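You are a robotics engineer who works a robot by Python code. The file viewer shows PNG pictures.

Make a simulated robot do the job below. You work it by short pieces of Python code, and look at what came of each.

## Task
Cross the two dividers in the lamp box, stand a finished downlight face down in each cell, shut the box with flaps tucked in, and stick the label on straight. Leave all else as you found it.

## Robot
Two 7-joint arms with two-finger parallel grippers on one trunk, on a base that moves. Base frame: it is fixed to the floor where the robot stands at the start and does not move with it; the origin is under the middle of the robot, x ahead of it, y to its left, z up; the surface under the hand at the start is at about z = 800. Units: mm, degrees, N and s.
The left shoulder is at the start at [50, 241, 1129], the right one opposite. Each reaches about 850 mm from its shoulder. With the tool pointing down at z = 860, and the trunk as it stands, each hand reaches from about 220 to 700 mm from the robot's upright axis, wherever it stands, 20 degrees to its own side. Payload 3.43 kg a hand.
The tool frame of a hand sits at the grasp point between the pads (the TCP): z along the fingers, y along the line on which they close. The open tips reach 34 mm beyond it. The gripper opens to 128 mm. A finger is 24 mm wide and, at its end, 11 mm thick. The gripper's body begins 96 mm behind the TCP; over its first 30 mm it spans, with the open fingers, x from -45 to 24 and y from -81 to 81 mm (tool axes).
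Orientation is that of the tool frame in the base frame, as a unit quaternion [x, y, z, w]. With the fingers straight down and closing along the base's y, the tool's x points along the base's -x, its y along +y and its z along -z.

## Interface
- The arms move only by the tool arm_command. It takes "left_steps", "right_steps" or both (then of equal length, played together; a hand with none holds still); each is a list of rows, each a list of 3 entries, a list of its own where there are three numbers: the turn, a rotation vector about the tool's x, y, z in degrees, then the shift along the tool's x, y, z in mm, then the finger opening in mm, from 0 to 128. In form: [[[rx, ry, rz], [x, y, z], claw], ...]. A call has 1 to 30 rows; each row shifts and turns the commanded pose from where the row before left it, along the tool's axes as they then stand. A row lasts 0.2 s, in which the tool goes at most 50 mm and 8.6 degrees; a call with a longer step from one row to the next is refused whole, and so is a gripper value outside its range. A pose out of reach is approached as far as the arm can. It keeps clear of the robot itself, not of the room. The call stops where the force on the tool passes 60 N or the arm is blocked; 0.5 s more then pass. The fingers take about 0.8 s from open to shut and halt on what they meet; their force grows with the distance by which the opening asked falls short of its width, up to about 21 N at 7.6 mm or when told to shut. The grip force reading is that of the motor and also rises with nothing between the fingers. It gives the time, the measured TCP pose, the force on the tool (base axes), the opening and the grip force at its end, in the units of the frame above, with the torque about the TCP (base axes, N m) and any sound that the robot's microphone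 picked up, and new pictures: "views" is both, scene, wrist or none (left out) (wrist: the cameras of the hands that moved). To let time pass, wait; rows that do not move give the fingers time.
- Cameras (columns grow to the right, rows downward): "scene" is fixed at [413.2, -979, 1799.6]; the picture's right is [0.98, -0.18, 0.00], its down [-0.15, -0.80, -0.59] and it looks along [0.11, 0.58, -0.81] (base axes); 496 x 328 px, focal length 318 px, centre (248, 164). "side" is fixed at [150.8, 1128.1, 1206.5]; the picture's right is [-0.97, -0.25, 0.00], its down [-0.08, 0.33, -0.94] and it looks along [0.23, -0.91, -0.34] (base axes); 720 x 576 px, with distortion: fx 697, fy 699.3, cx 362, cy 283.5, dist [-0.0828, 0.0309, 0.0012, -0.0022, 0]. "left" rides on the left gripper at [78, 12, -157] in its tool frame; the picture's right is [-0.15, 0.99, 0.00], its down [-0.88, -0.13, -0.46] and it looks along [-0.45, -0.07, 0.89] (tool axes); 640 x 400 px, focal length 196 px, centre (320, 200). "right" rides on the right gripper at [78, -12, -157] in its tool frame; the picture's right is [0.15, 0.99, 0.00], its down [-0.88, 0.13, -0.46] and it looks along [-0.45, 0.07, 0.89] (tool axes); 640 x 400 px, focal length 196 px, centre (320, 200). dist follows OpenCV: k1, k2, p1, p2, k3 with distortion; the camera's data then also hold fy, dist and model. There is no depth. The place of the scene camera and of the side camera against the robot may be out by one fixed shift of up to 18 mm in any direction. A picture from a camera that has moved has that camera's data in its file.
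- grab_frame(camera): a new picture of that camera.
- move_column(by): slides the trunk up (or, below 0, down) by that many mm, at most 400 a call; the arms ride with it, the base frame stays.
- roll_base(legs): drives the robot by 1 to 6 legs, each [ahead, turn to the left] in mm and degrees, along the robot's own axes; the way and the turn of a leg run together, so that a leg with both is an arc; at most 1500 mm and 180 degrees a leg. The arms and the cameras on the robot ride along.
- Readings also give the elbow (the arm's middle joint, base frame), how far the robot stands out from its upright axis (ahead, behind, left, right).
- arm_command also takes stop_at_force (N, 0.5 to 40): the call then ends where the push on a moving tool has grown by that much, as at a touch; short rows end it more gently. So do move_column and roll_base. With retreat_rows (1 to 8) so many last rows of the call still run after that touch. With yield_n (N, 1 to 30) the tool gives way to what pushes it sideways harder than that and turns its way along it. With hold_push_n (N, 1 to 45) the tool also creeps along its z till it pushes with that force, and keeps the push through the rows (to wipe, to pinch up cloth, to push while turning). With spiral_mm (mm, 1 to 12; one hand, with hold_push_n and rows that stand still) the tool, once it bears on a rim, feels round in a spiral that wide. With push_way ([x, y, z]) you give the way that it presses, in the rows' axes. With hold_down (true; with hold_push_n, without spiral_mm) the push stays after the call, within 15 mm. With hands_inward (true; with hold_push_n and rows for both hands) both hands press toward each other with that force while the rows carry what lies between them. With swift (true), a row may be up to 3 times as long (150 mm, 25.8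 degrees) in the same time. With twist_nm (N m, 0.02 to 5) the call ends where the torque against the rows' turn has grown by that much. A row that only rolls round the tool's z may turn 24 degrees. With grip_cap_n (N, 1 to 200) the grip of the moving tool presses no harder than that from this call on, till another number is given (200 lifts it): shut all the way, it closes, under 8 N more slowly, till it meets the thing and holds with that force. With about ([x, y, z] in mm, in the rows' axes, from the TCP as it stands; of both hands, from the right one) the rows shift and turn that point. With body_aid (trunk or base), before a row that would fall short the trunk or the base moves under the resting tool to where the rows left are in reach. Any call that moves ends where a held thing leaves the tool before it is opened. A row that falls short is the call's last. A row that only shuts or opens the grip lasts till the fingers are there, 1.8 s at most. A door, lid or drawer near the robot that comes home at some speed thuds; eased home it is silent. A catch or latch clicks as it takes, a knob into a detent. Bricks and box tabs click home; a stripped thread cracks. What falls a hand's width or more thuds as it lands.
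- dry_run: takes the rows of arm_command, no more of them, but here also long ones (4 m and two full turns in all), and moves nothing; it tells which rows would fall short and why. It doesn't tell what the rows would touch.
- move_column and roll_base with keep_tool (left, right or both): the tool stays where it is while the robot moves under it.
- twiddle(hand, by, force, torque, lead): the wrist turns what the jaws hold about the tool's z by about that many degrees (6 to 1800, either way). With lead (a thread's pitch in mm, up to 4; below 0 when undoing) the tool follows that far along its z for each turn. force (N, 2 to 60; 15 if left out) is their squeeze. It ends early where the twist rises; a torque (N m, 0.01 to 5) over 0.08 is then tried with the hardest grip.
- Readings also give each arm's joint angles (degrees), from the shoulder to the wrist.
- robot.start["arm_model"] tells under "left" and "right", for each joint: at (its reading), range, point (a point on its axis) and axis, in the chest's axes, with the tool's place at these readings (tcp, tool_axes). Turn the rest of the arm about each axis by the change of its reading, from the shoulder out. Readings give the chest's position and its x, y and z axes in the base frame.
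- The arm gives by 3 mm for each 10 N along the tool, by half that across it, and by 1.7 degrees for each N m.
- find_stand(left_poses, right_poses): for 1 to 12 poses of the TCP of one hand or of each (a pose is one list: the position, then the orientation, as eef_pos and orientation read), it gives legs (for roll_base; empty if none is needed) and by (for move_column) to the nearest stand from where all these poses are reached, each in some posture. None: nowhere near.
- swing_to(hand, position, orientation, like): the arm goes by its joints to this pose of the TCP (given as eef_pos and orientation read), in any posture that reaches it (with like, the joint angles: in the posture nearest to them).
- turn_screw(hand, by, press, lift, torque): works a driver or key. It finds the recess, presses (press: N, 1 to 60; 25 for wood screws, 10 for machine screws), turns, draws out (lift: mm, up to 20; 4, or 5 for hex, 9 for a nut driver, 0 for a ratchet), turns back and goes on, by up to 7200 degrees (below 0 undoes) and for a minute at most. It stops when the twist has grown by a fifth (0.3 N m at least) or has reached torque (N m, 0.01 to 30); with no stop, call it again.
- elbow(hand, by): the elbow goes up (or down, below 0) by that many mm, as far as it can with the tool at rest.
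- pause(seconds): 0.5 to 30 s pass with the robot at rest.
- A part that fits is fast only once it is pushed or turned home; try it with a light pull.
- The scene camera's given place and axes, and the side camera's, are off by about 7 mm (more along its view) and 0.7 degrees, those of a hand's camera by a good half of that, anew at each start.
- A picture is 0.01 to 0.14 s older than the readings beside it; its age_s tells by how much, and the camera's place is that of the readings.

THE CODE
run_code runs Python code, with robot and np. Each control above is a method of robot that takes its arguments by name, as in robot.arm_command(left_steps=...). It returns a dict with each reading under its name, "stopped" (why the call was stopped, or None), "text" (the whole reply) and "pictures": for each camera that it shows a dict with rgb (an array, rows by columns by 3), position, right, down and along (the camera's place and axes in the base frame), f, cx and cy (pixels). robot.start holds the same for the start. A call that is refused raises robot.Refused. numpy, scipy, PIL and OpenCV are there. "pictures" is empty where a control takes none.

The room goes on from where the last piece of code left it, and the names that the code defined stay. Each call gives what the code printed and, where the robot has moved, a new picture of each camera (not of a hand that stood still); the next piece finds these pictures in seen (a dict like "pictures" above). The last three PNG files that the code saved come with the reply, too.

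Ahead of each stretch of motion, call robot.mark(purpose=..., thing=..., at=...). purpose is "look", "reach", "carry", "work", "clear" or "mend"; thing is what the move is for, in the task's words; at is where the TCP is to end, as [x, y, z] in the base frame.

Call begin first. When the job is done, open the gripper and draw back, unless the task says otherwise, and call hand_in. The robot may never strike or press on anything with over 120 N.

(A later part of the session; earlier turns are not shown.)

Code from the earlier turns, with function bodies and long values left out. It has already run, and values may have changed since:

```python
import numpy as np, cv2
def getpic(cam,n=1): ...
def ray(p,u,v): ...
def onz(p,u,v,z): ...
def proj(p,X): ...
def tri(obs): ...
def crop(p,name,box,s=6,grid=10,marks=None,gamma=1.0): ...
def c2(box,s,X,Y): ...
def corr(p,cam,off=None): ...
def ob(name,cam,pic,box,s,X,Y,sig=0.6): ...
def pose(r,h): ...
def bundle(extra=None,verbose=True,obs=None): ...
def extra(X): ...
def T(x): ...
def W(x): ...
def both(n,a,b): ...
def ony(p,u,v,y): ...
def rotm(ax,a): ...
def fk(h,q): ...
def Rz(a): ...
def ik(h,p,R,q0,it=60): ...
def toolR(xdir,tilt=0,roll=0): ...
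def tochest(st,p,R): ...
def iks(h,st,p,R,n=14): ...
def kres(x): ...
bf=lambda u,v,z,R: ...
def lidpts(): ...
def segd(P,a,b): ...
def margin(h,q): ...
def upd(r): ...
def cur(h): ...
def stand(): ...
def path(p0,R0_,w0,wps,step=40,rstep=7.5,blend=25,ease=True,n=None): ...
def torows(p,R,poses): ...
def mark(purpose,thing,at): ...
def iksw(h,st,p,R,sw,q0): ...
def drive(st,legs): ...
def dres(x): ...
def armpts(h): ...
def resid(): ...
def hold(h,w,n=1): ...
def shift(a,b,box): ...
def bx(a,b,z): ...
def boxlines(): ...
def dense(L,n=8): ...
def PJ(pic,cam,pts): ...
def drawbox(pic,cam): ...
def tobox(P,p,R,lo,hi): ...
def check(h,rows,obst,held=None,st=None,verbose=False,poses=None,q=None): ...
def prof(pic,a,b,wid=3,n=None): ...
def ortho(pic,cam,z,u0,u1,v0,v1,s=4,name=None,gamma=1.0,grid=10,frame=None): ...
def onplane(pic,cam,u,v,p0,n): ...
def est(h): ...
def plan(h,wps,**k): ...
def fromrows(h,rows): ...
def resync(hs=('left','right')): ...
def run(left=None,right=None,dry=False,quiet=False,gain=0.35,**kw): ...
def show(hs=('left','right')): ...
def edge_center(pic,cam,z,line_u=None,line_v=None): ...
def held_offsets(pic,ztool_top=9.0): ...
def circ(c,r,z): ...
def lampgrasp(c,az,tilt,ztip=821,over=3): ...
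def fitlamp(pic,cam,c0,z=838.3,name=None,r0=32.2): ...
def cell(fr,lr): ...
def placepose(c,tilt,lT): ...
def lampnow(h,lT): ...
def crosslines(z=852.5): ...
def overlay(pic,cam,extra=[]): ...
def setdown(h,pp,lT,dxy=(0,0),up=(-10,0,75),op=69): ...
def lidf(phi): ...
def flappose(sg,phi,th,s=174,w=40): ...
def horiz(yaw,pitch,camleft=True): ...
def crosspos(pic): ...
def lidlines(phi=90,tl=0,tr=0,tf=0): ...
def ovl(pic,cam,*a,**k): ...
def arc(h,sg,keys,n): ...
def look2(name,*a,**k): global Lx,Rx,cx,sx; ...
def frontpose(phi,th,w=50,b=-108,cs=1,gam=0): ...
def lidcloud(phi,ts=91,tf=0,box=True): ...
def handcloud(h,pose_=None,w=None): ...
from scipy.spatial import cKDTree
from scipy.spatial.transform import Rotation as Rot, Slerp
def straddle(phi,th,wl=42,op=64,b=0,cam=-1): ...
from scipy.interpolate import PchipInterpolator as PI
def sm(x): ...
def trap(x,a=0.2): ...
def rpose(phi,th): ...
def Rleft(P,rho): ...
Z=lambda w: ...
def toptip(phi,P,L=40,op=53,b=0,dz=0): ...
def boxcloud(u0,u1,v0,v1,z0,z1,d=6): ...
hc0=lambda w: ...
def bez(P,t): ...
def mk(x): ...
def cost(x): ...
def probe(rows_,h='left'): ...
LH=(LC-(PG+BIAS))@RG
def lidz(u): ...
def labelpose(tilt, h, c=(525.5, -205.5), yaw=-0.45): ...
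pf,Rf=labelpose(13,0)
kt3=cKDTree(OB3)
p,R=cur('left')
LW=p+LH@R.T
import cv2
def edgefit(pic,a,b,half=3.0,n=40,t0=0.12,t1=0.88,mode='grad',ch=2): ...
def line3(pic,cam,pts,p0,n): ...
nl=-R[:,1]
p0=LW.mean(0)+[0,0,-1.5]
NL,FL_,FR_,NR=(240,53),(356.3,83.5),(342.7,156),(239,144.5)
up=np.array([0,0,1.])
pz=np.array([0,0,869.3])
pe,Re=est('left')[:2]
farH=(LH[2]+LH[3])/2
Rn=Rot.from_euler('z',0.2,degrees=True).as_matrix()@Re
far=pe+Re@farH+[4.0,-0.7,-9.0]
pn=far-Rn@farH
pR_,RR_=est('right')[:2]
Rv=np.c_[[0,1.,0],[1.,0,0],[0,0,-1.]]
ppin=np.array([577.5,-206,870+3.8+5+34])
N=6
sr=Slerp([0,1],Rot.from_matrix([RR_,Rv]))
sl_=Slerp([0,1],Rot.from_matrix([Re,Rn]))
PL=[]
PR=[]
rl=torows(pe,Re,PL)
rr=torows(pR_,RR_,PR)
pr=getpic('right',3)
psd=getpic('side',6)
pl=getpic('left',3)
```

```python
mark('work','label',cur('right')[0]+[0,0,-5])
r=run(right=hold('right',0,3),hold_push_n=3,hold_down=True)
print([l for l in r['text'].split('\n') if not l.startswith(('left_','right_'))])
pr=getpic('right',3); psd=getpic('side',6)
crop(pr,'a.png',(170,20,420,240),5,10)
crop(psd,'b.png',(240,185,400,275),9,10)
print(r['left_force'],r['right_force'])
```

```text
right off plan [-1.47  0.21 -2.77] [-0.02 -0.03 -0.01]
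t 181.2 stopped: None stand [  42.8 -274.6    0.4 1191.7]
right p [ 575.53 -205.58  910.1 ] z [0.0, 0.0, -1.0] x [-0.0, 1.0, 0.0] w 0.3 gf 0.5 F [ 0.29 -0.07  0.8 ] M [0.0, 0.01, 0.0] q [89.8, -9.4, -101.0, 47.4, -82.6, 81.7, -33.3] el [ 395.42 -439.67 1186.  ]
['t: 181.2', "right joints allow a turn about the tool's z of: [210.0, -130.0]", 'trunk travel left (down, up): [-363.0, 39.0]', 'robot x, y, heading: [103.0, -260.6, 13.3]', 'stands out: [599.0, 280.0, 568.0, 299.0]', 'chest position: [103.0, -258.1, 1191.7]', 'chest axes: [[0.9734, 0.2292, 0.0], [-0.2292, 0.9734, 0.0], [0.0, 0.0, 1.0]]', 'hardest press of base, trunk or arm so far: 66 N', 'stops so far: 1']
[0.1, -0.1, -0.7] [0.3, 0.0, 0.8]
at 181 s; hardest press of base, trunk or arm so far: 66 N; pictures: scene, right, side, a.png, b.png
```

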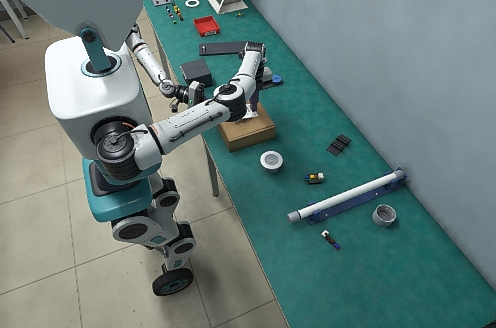

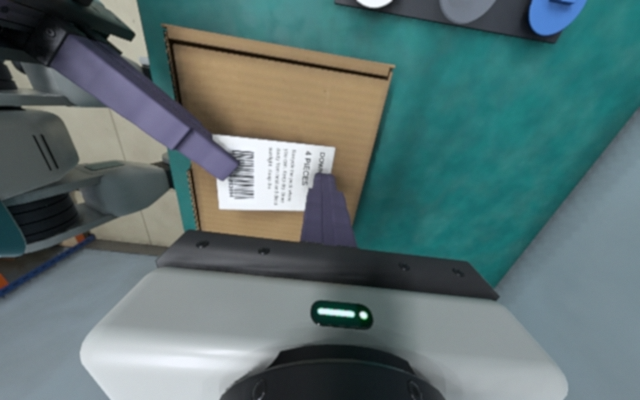

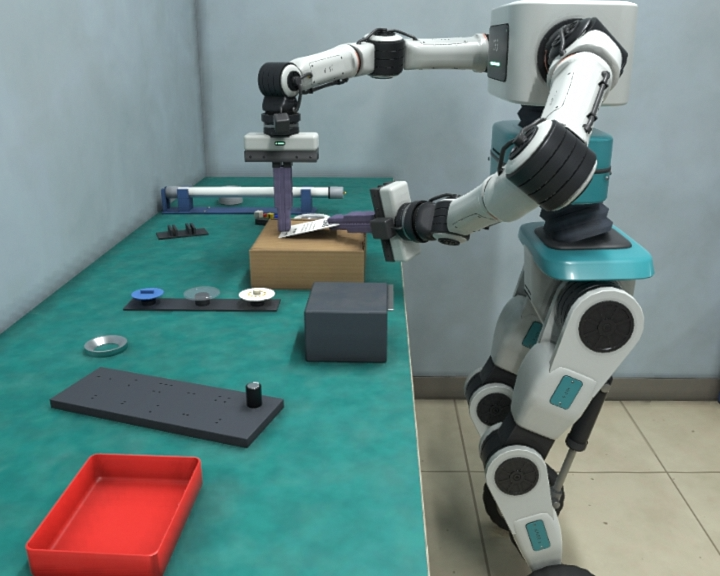

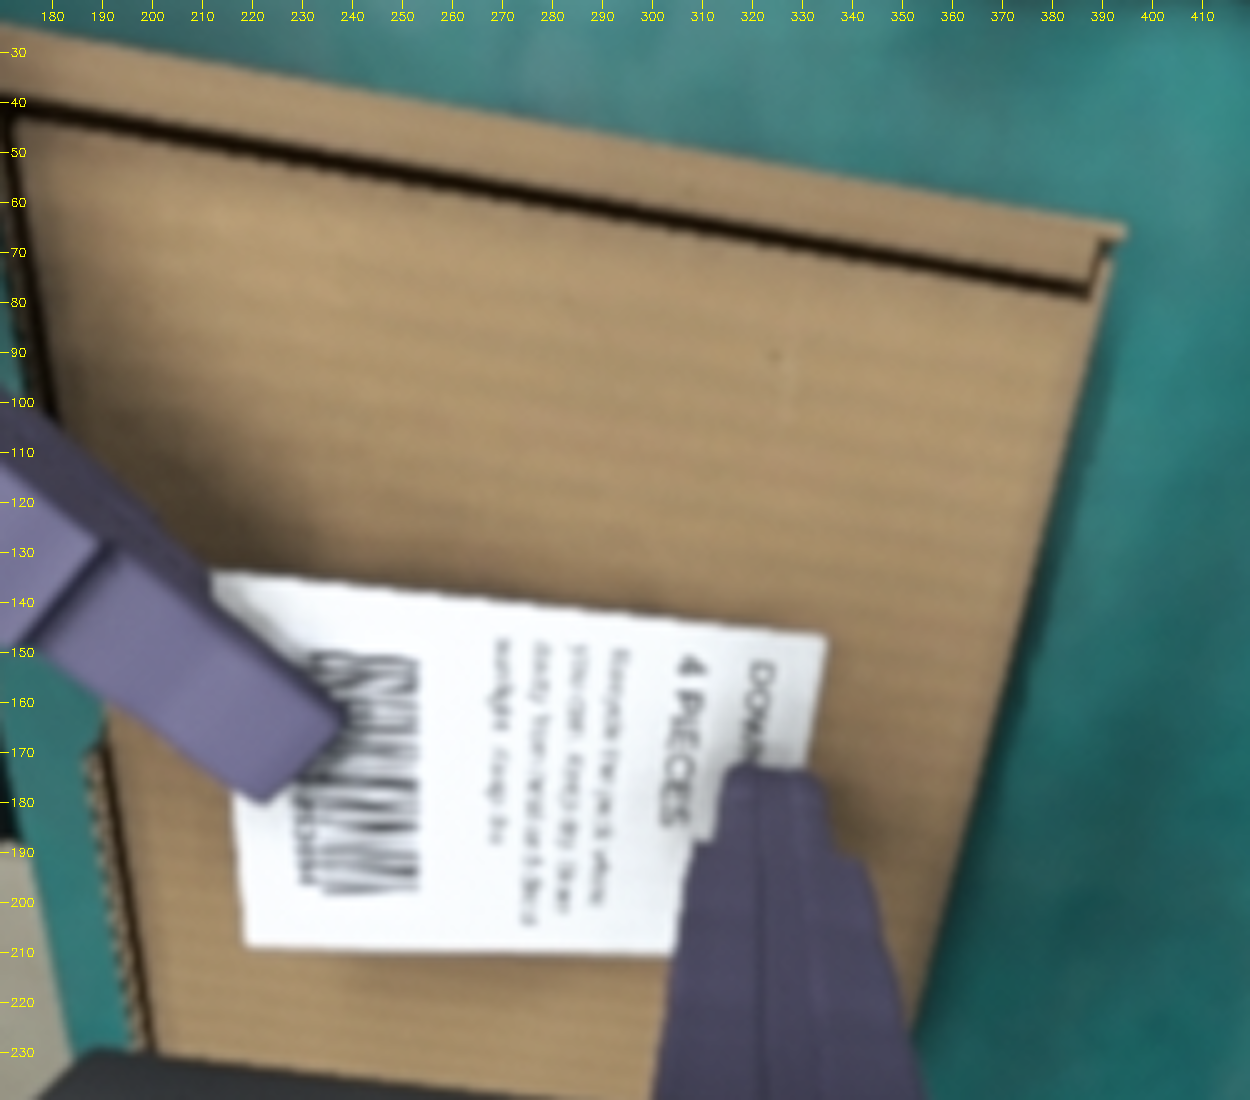

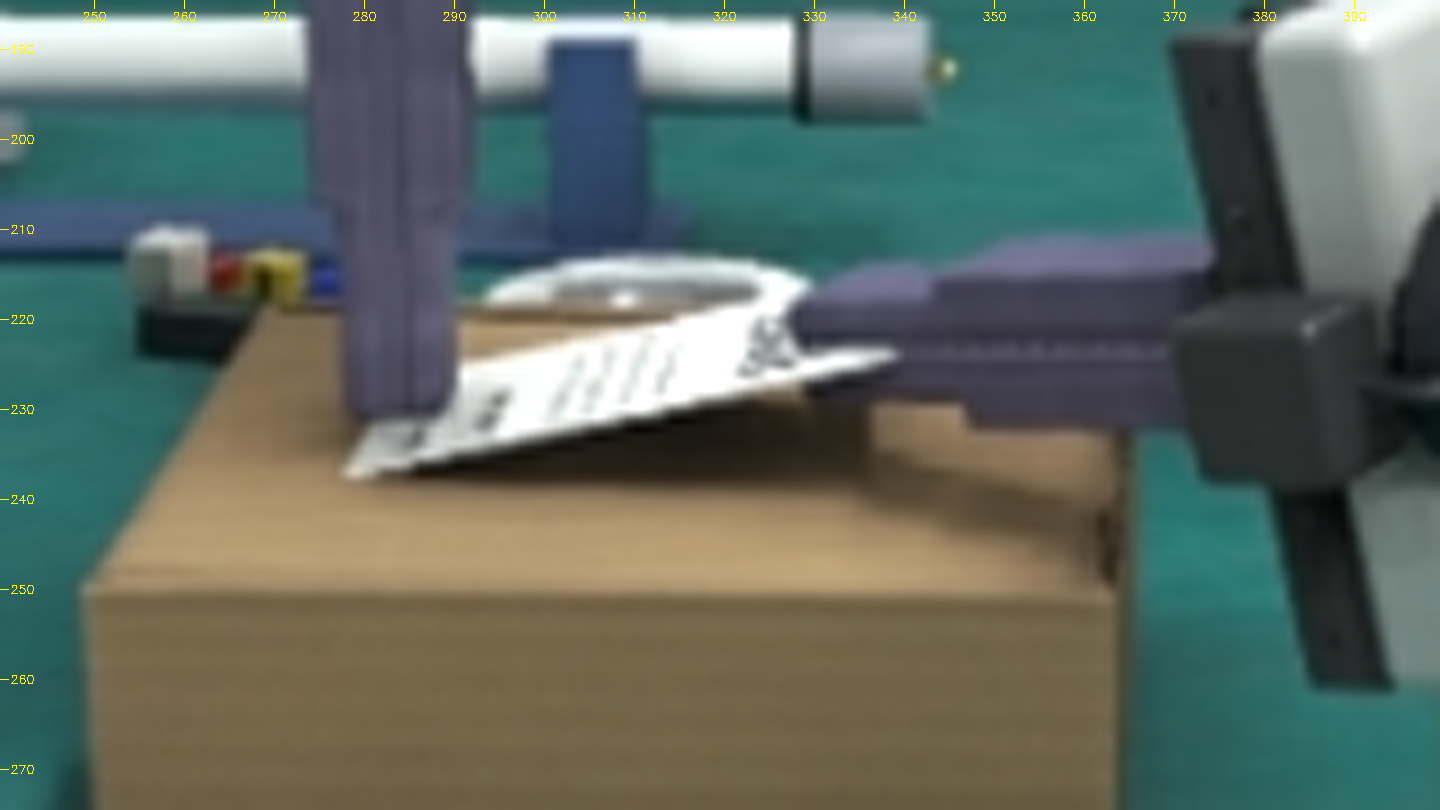

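```python
r=robot.pause(seconds=0.8); upd(r)
print(r['left_force'],r['right_force'],cur('right')[0],cur('left')[0])
```

```text
[0.0, 0.4, -2.2] [-0.6, 1.4, 2.6] [ 575.83 -206.06  909.2 ] [ 461.64 -175.18  898.9 ]
at 182 s; hardest press of base, trunk or arm so far: 66 N; pictures: scene, side
```

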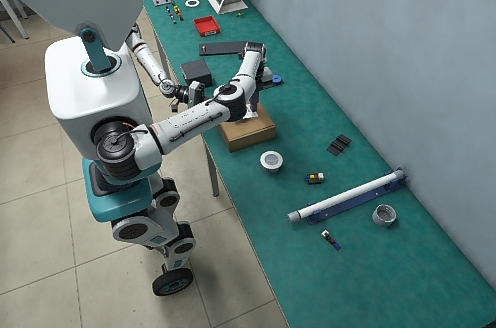

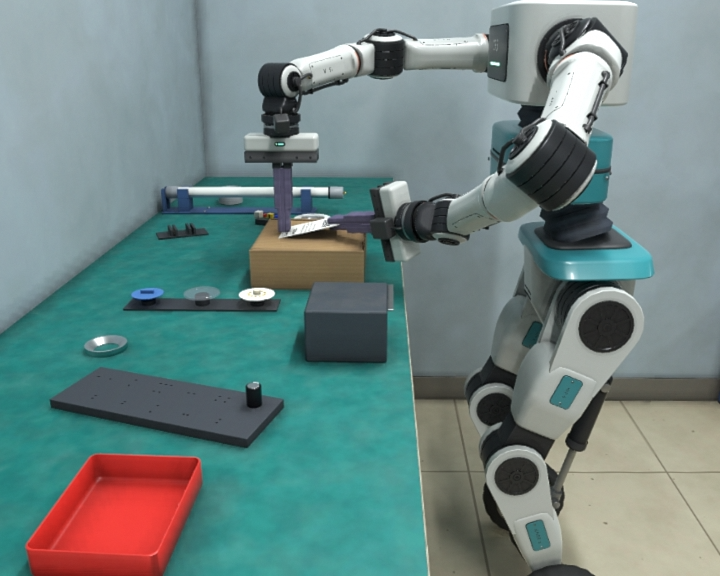

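```python
pe,Re=est('left')[:2]
offs=[[-3,0,0],[-9,0,0],[-16,0,0],[-24,1,0],[-34,5,3],[-46,18,12],[-58,40,24],[-67,64,34],[-72,80,40],[-74,86,42]]
ws_=[8,8,8,8,8,30,50,60,60,60]
PL=[(pe+np.array(o_,float),Re,w) for o_,w in zip(offs,ws_)]
rl=hold('left',8,1)+hold('left',8,2)+torows(pe,Re,PL)
print([round(float(kt3.query(handcloud('left',P_[:2],P_[2]))[0].min())) for P_ in PL])
run(left=rl,dry=True)
mark('clear','label',PL[-1][0])
r=run(left=rl)
print([l for l in r['text'].split('\n') if not l.startswith(('left_','right_'))])
print(r['right_force'],cur('right')[0])
pr=getpic('right',4); psd=getpic('side',6); pl=getpic('left',3)
crop(pr,'a.png',(160,20,420,240),5,10)
crop(psd,'b.png',(240,185,400,275),9,10)
```

```text
[3, 3, 4, 4, 6, 5, 6, 14, 22, 25]
dry 13 every row is in reach
left off plan [-1.28  0.12 -1.12] [-0.31 -0.08 -0.02]
t 185.5 stopped: None stand [  42.5 -274.6    0.4 1191.7]
left p [386.56 -90.48 940.9 ] z [0.748, -0.64, -0.177] x [-0.624, -0.769, 0.14] w 59.9 gf 0.1 F [ 0.25 -0.26 -0.3 ] M [-0.01, -0.01, -0.03] q [37.9, 88.1, -98.0, 137.8, -91.6, -34.0, -122.7] el [ 107.21  277.26 1164.4 ]
['t: 185.5', "left joints allow a turn about the tool's z of: [50.0, -290.0]", 'trunk travel left (down, up): [-363.0, 39.0]', 'robot x, y, heading: [103.0, -260.6, 13.3]', 'stands out: [599.0, 280.0, 613.0, 300.0]', 'chest position: [102.7, -258.2, 1191.7]', 'chest axes: [[0.9734, 0.2292, 0.0003], [-0.2292, 0.9734, 0.0001], [-0.0003, -0.0001, 1.0]]', 'hardest press of base, trunk or arm so far: 66 N', 'stops so far: 1']
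[0.4, -0.2, 3.5] [ 576.91 -206.71  905.4 ]
at 186 s; hardest press of base, trunk or arm so far: 66 N; pictures: scene, right, left, side, a.png, b.png
```

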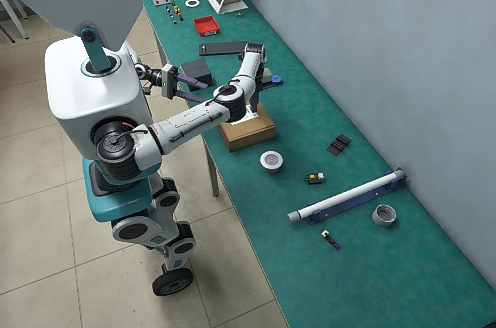

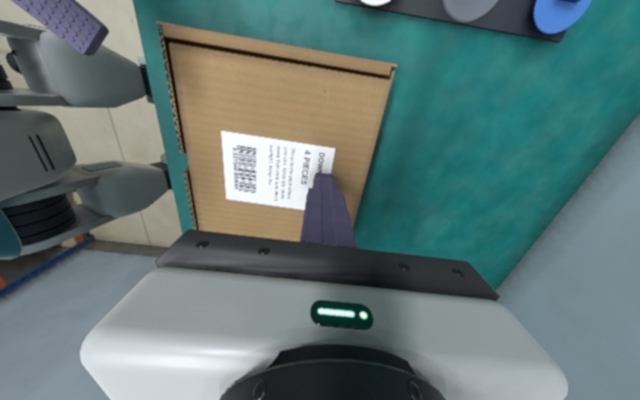

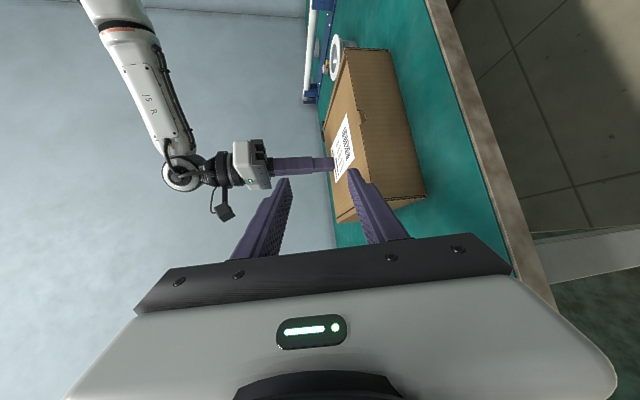

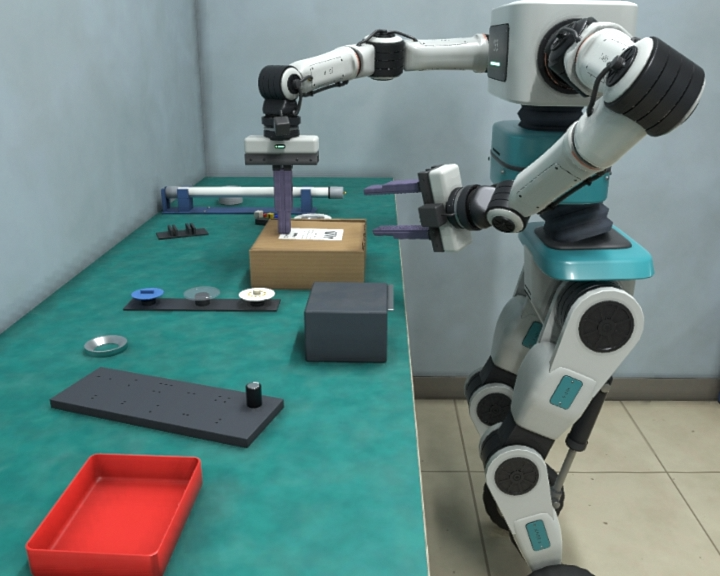

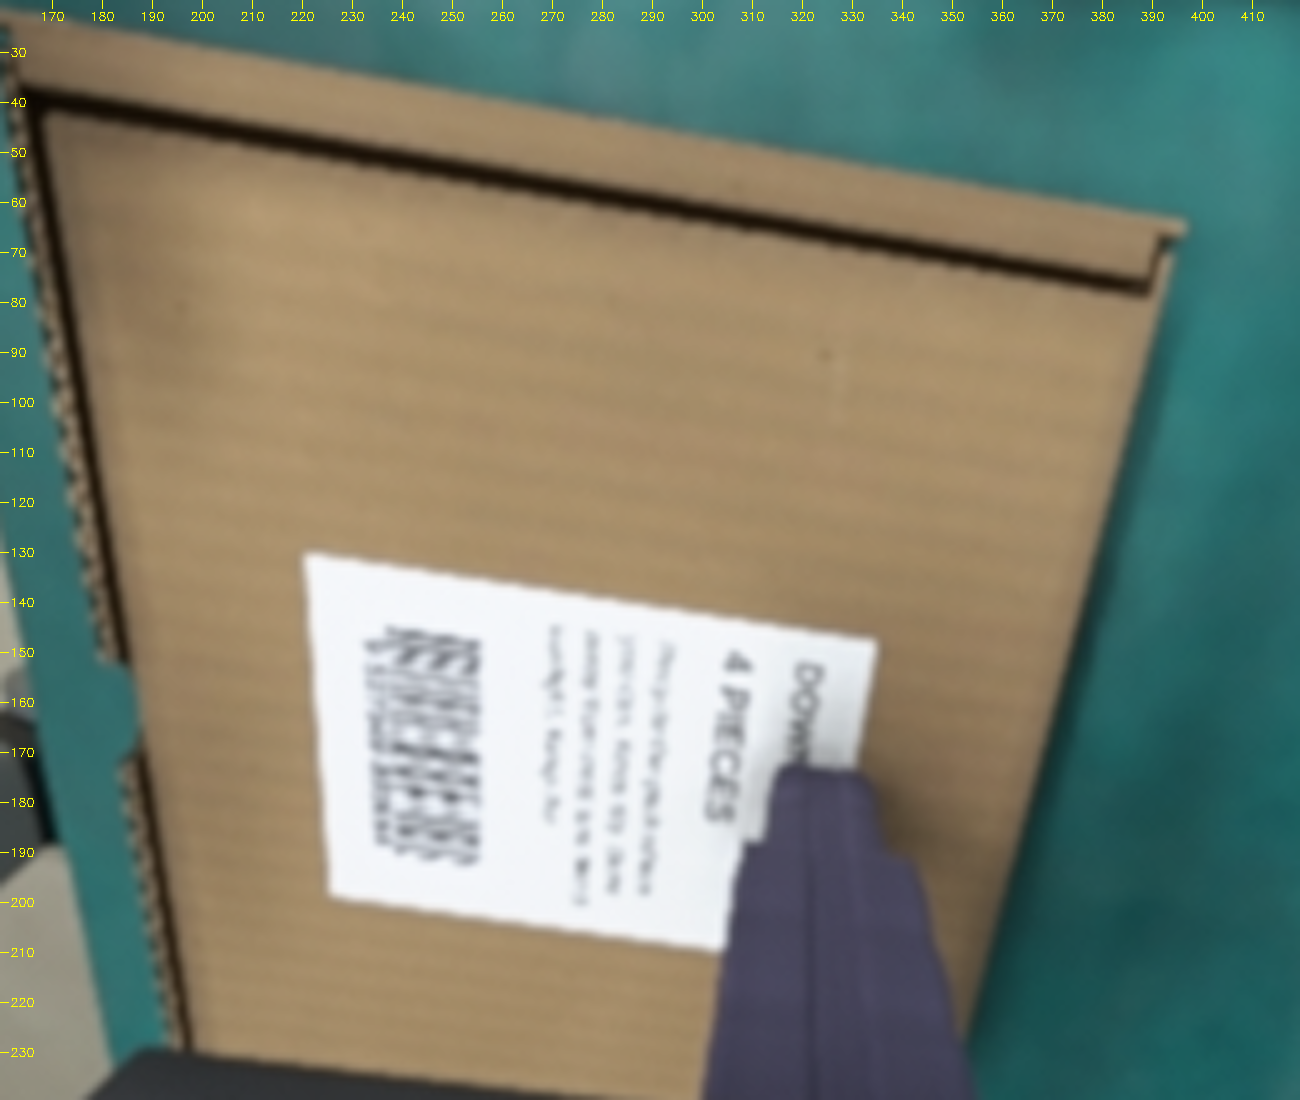

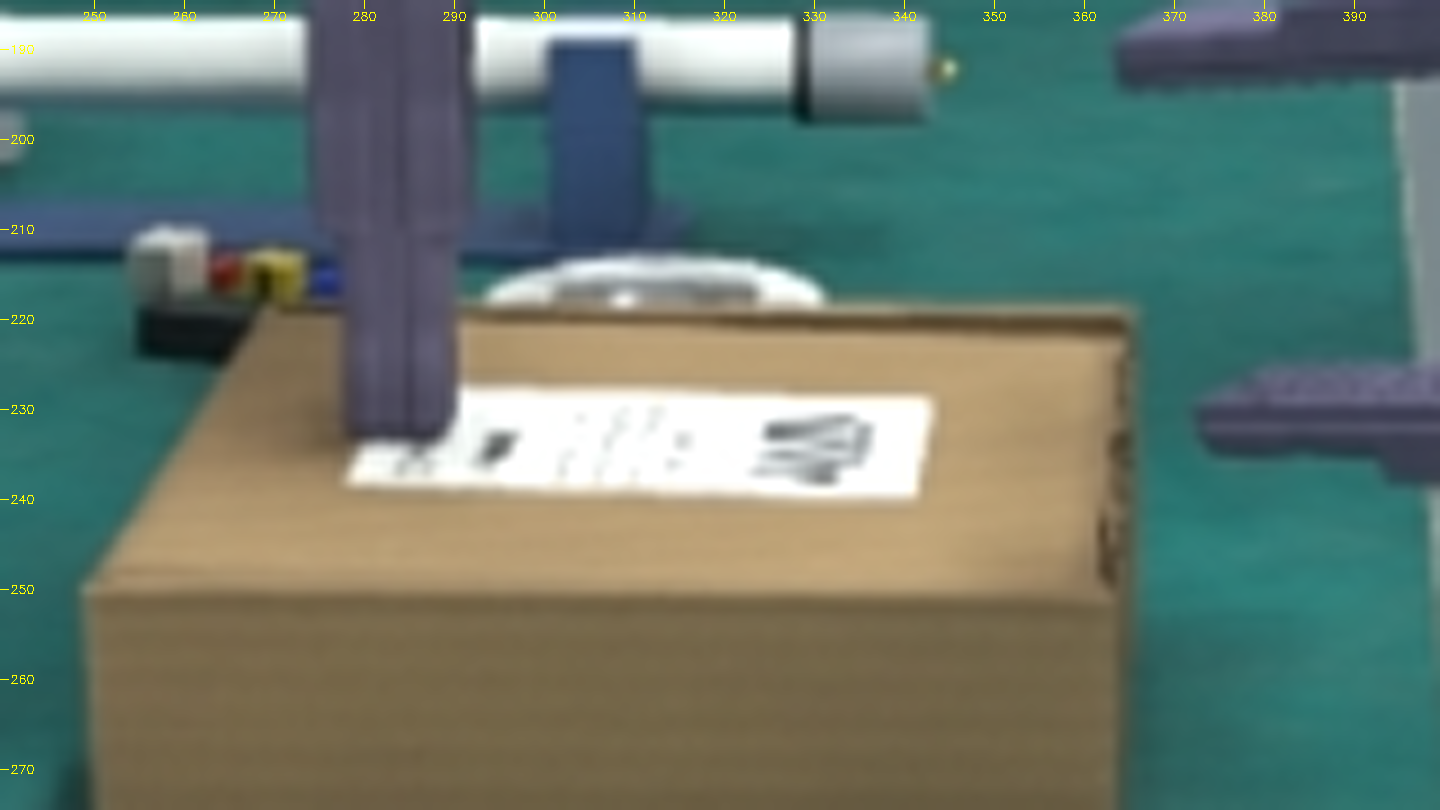

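```python
nlid=np.array([-0.0225,0,1.]); nlid/=np.linalg.norm(nlid); plid=np.array([621.3,-205,871.2])
def labcheck(pr,NL,FL_,FR_,NR,bx_):
    print('label left',line3(pr,'right',edgefit(pr,NL,FL_),plid,nlid))
    print('label right',line3(pr,'right',edgefit(pr,FR_,NR),plid,nlid))
    print('label near',line3(pr,'right',edgefit(pr,NR,NL),plid,nlid))
    for nm,a,b in bx_: print(nm,line3(pr,'right',edgefit(pr,a,b,ch=0),pz,up))
labcheck(pr,(220.3,130),(335,147.5),(303,209.5),(225.5,198.8),[('box left',(175,24.5),(390,63)),('box back',(393,80),(355,220))])
ortho(pr,'right',869.5,410,640,-335,-75,5,'a.png',0.9)
```

```text
label left (array([ 523.9, -167.6,  869. ]), np.float64(-0.41), np.float64(0.04))
label right (array([ 511.6, -243.4,  868.7]), np.float64(-0.38), np.float64(0.05))
label near (array([ 467.5, -202.8,  867.7]), np.float64(-0.5), np.float64(0.05))
box left (array([525.1, -91.8, 869.3]), np.float64(-0.21), np.float64(0.03))
box back (array([ 619.9, -167.2,  869.3]), np.float64(-0.3), np.float64(0.04))
at 186 s; hardest press of base, trunk or arm so far: 66 N; pictures: a.png
```

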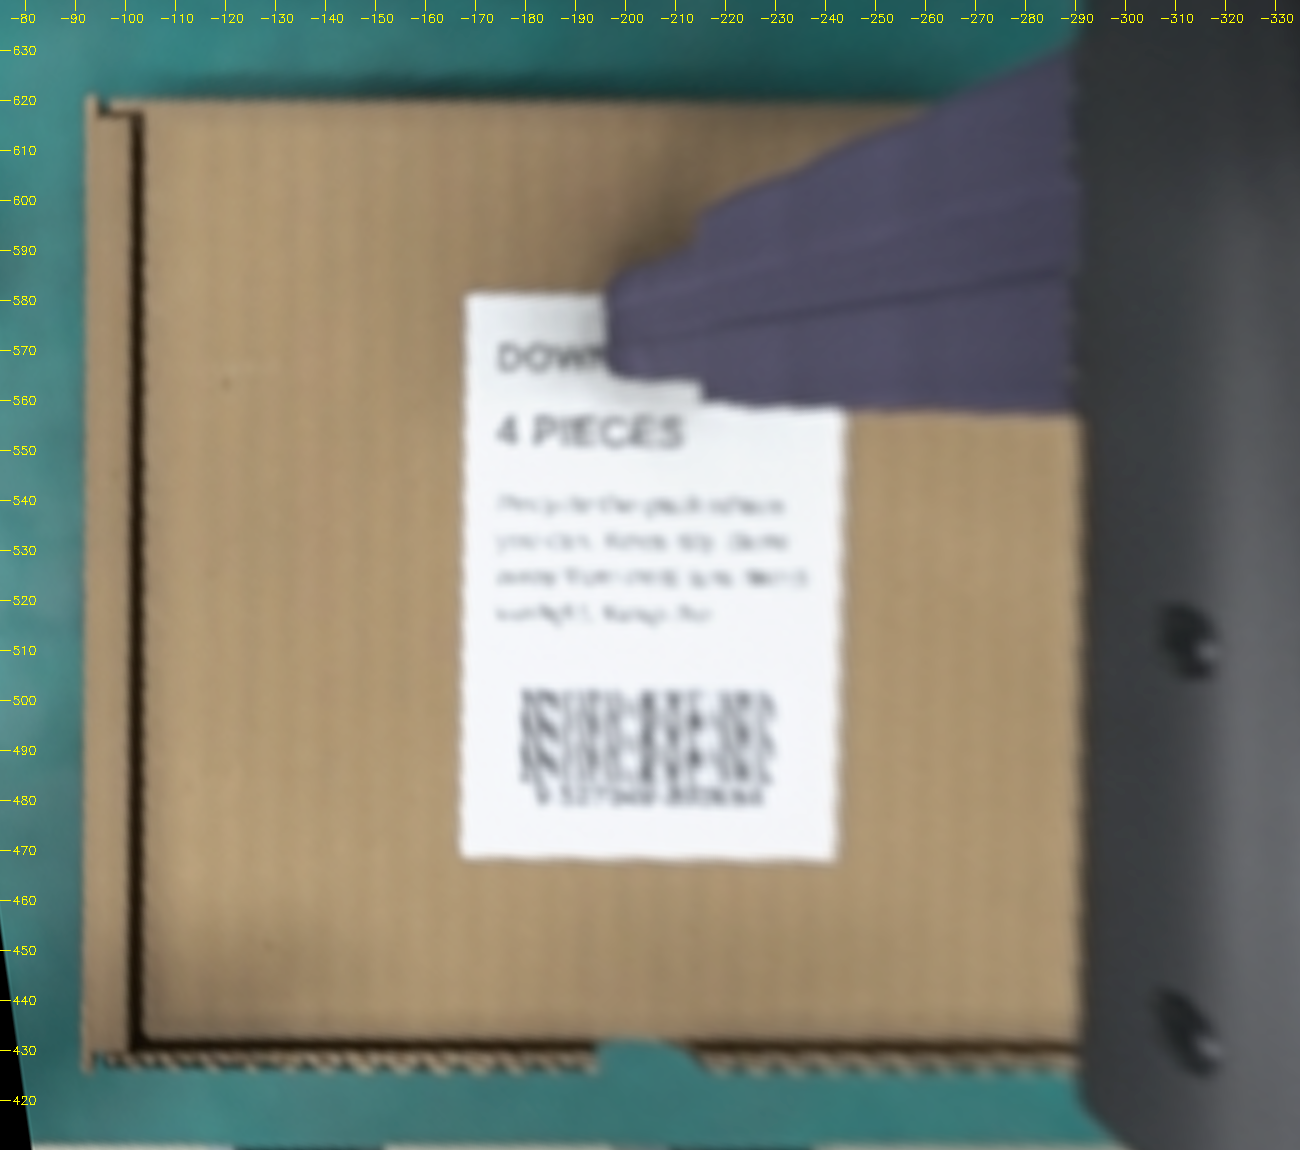

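```python
resync()
mark('work','label',cur('right')[0]+[-12,0,0])
r=run(right=hold('right',0,4),hold_push_n=9,hold_down=True)
print([l for l in r['text'].split('\n') if not l.startswith(('left_','right_'))][:3])
r=run(right=hold('right',0,1)+[[[0,0,0],[0,-3,0],0],[[0,0,0],[0,-5,0],0],[[0,0,0],[0,-4,0],0]],hold_push_n=4,hold_down=True)
print([l for l in r['text'].split('\n') if not l.startswith(('left_','right_'))][:3])
pr=getpic('right',4); psd=getpic('side',6)
ortho(pr,'right',869.5,410,640,-335,-75,5,'a.png',0.9)
crop(psd,'b.png',(240,185,400,275),9,10)
```

```text
right off plan [-0.1   0.02 -0.3 ] [-0.09  0.07 -0.  ]
t 186.5 stopped: None stand [  41.7 -274.5    0.4 1190.4]
right p [ 576.81 -206.69  905.1 ] z [0.002, 0.004, -1.0] x [0.001, 1.0, 0.004] w 0.3 gf 1.0 F [ 0.25 -1.6   9.9 ] M [-0.09, -0.02, 0.03] q [89.2, -9.7, -101.3, 47.0, -82.9, 81.1, -33.4] el [ 394.5  -442.34 1182.4 ]
['t: 186.5', "right joints allow a turn about the tool's z of: [210.0, -130.0]", 'trunk travel left (down, up): [-363.0, 39.0]']
right off plan [ 3.44  1.43 -0.28] [-0.45 -0.08 -0.09]
t 187.6 stopped: None stand [  42.9 -275.5    0.4 1192.4]
right p [ 568.32 -205.26  905.  ] z [0.009, 0.002, -1.0] x [-0.0, 1.0, 0.002] w 0.3 gf 1.7 F [ 3.11 -1.22  3.6 ] M [-0.01, -0.11, 0.0] q [89.9, -7.8, -101.6, 52.3, -83.5, 80.4, -30.0] el [ 396.85 -452.72 1187.3 ]
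['t: 187.6', "right joints allow a turn about the tool's z of: [200.0, -140.0]", 'trunk travel left (down, up): [-363.0, 39.0]']
at 188 s; hardest press of base, trunk or arm so far: 66 N; pictures: scene, right, side, a.png, b.png
```

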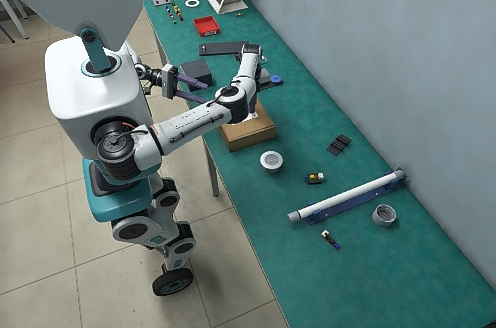

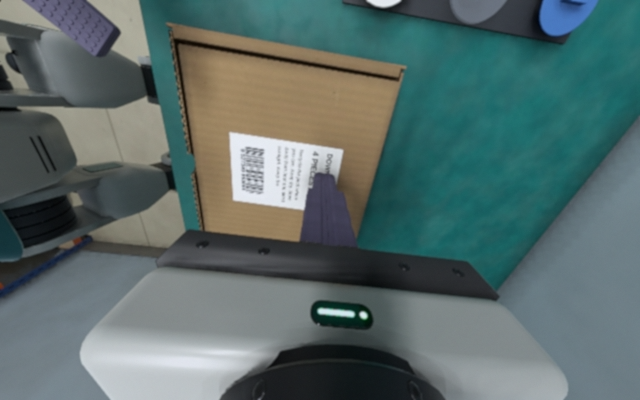

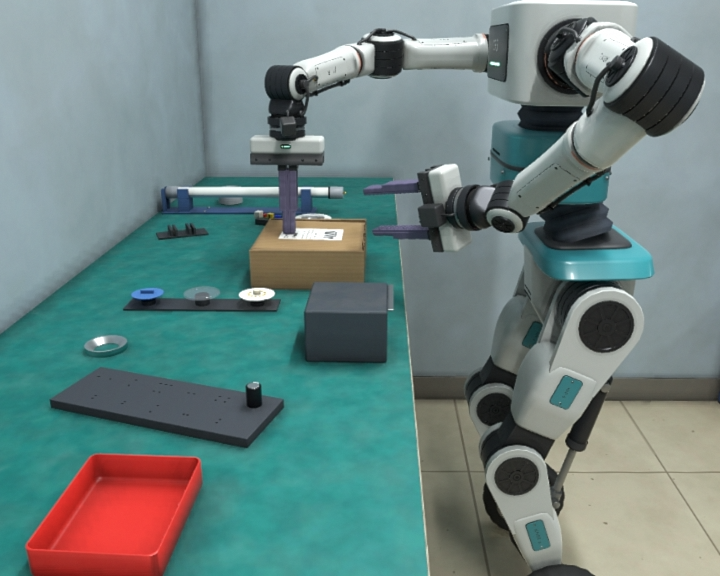

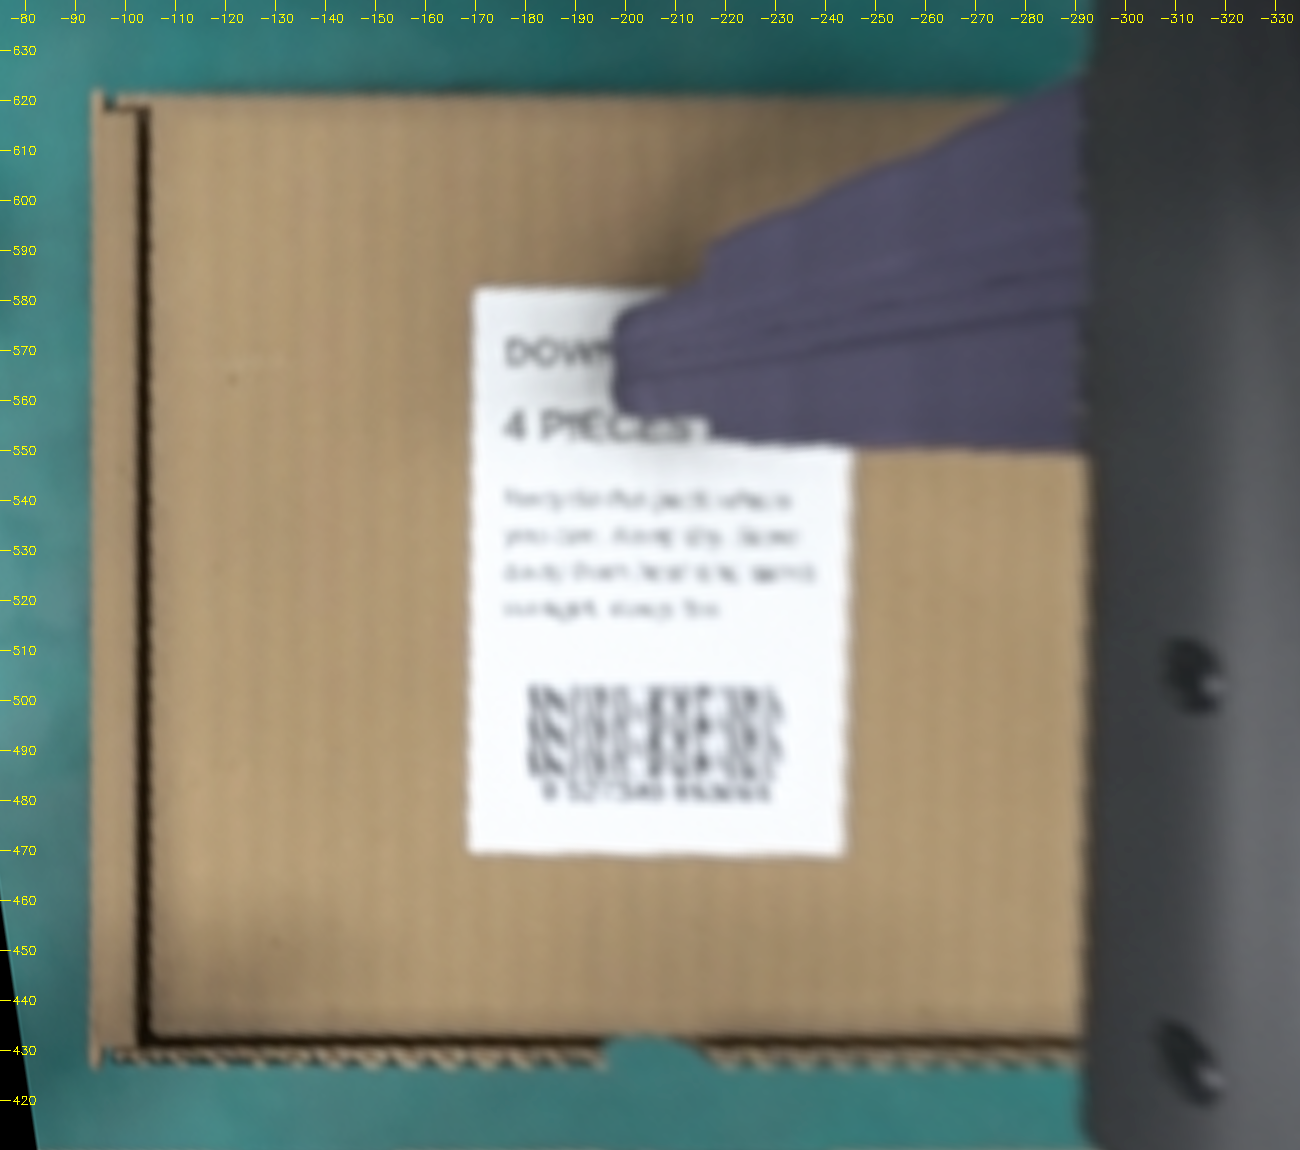

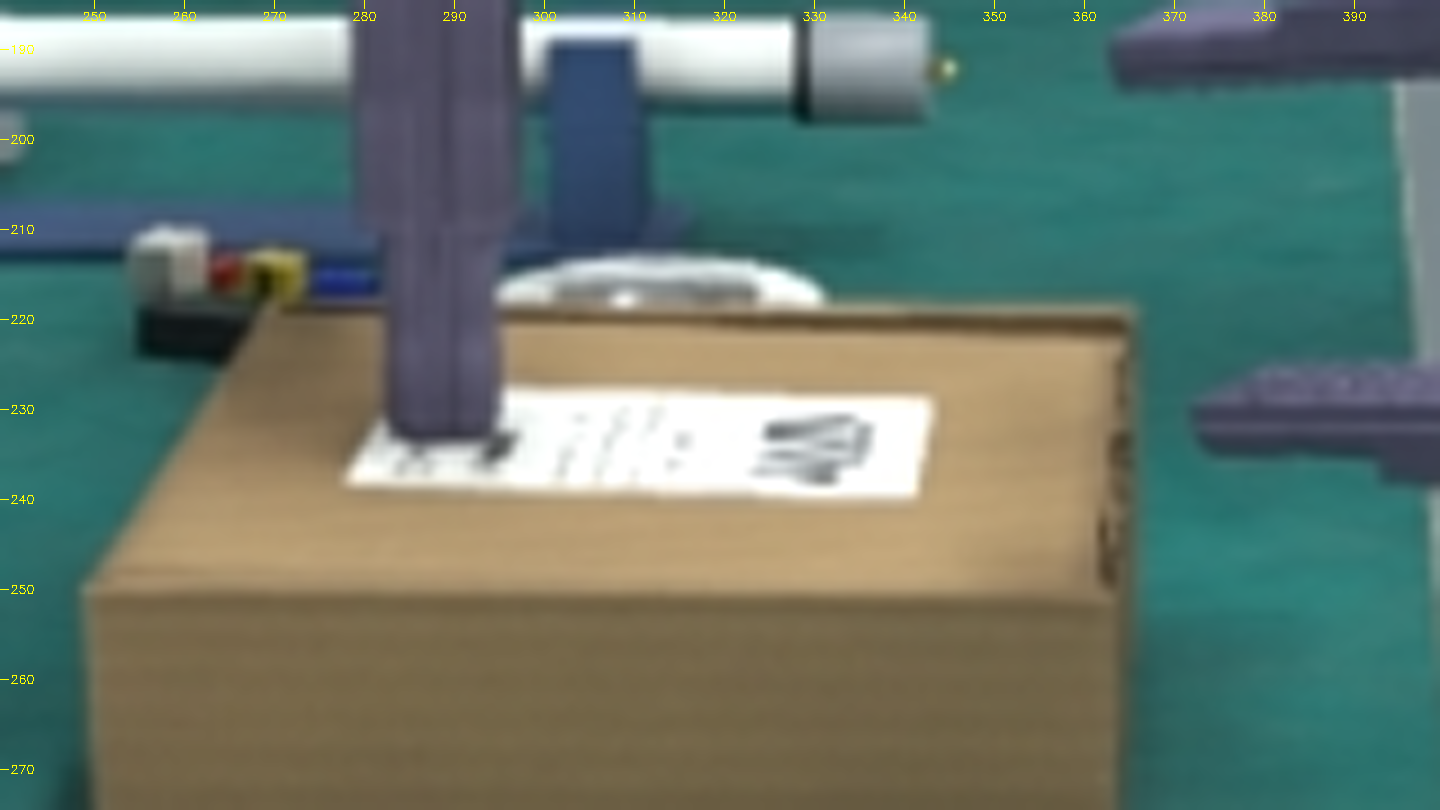

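```python
pe,Re=est('right')[:2]; print(pe)
W_=np.array([[pe[0],pe[1]],[540,-205.5],[500,-205.5],[483,-203],[478,-192],[485,-182],[505,-180.5],[550,-180.5],[567,-183],[572,-195],[572,-216],[567,-228],[550,-230.5],[505,-230.5],[479,-230.5]])
s=np.r_[0,np.cumsum(np.linalg.norm(np.diff(W_,axis=0),axis=1))]; f=PI(s,W_); N=24
PR=[(np.r_[f(s[-1]*float(trap(i/N,0.08))),pe[2]],Re,0) for i in range(1,N+1)]
rr=torows(pe,Re,PR); print(s[-1],max(np.linalg.norm(a[1]) for a in rr))
print(min(cKDTree(handcloud('left')).query(handcloud('right',P_[:2],0))[0].min() for P_ in PR))
run(right=rr,dry=True)
mark('work','label',PR[-1][0])
r=run(right=rr,hold_push_n=4)
pr=getpic('right',4); psd=getpic('side',6)
ortho(pr,'right',869.5,410,640,-335,-75,5,'a.png',0.9)
crop(psd,'b.png',(240,185,400,295),9,10)
```

```text
[ 566.08 -206.19  905.19]
324.9858896514607 15.47277085721882
39.75407736551752
dry 24 every row is in reach
right off plan [ 0.13  0.43 -3.28] [-0.2  -0.12  0.1 ]
t 192.8 stopped: None stand [  42.9 -275.4    0.4 1192.5]
right p [ 479.13 -230.07  901.9 ] z [0.007, 0.001, -1.0] x [0.003, 1.0, 0.001] w 0.3 gf 1.2 F [ 2.33 -1.05  3.6 ] M [-0.02, -0.12, 0.0] q [92.2, 3.9, -102.3, 83.9, -86.8, 78.0, -10.2] el [ 406.96 -516.08 1198.4 ]
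at 193 s; hardest press of base, trunk or arm so far: 66 N; pictures: scene, right, side, a.png, b.png
```

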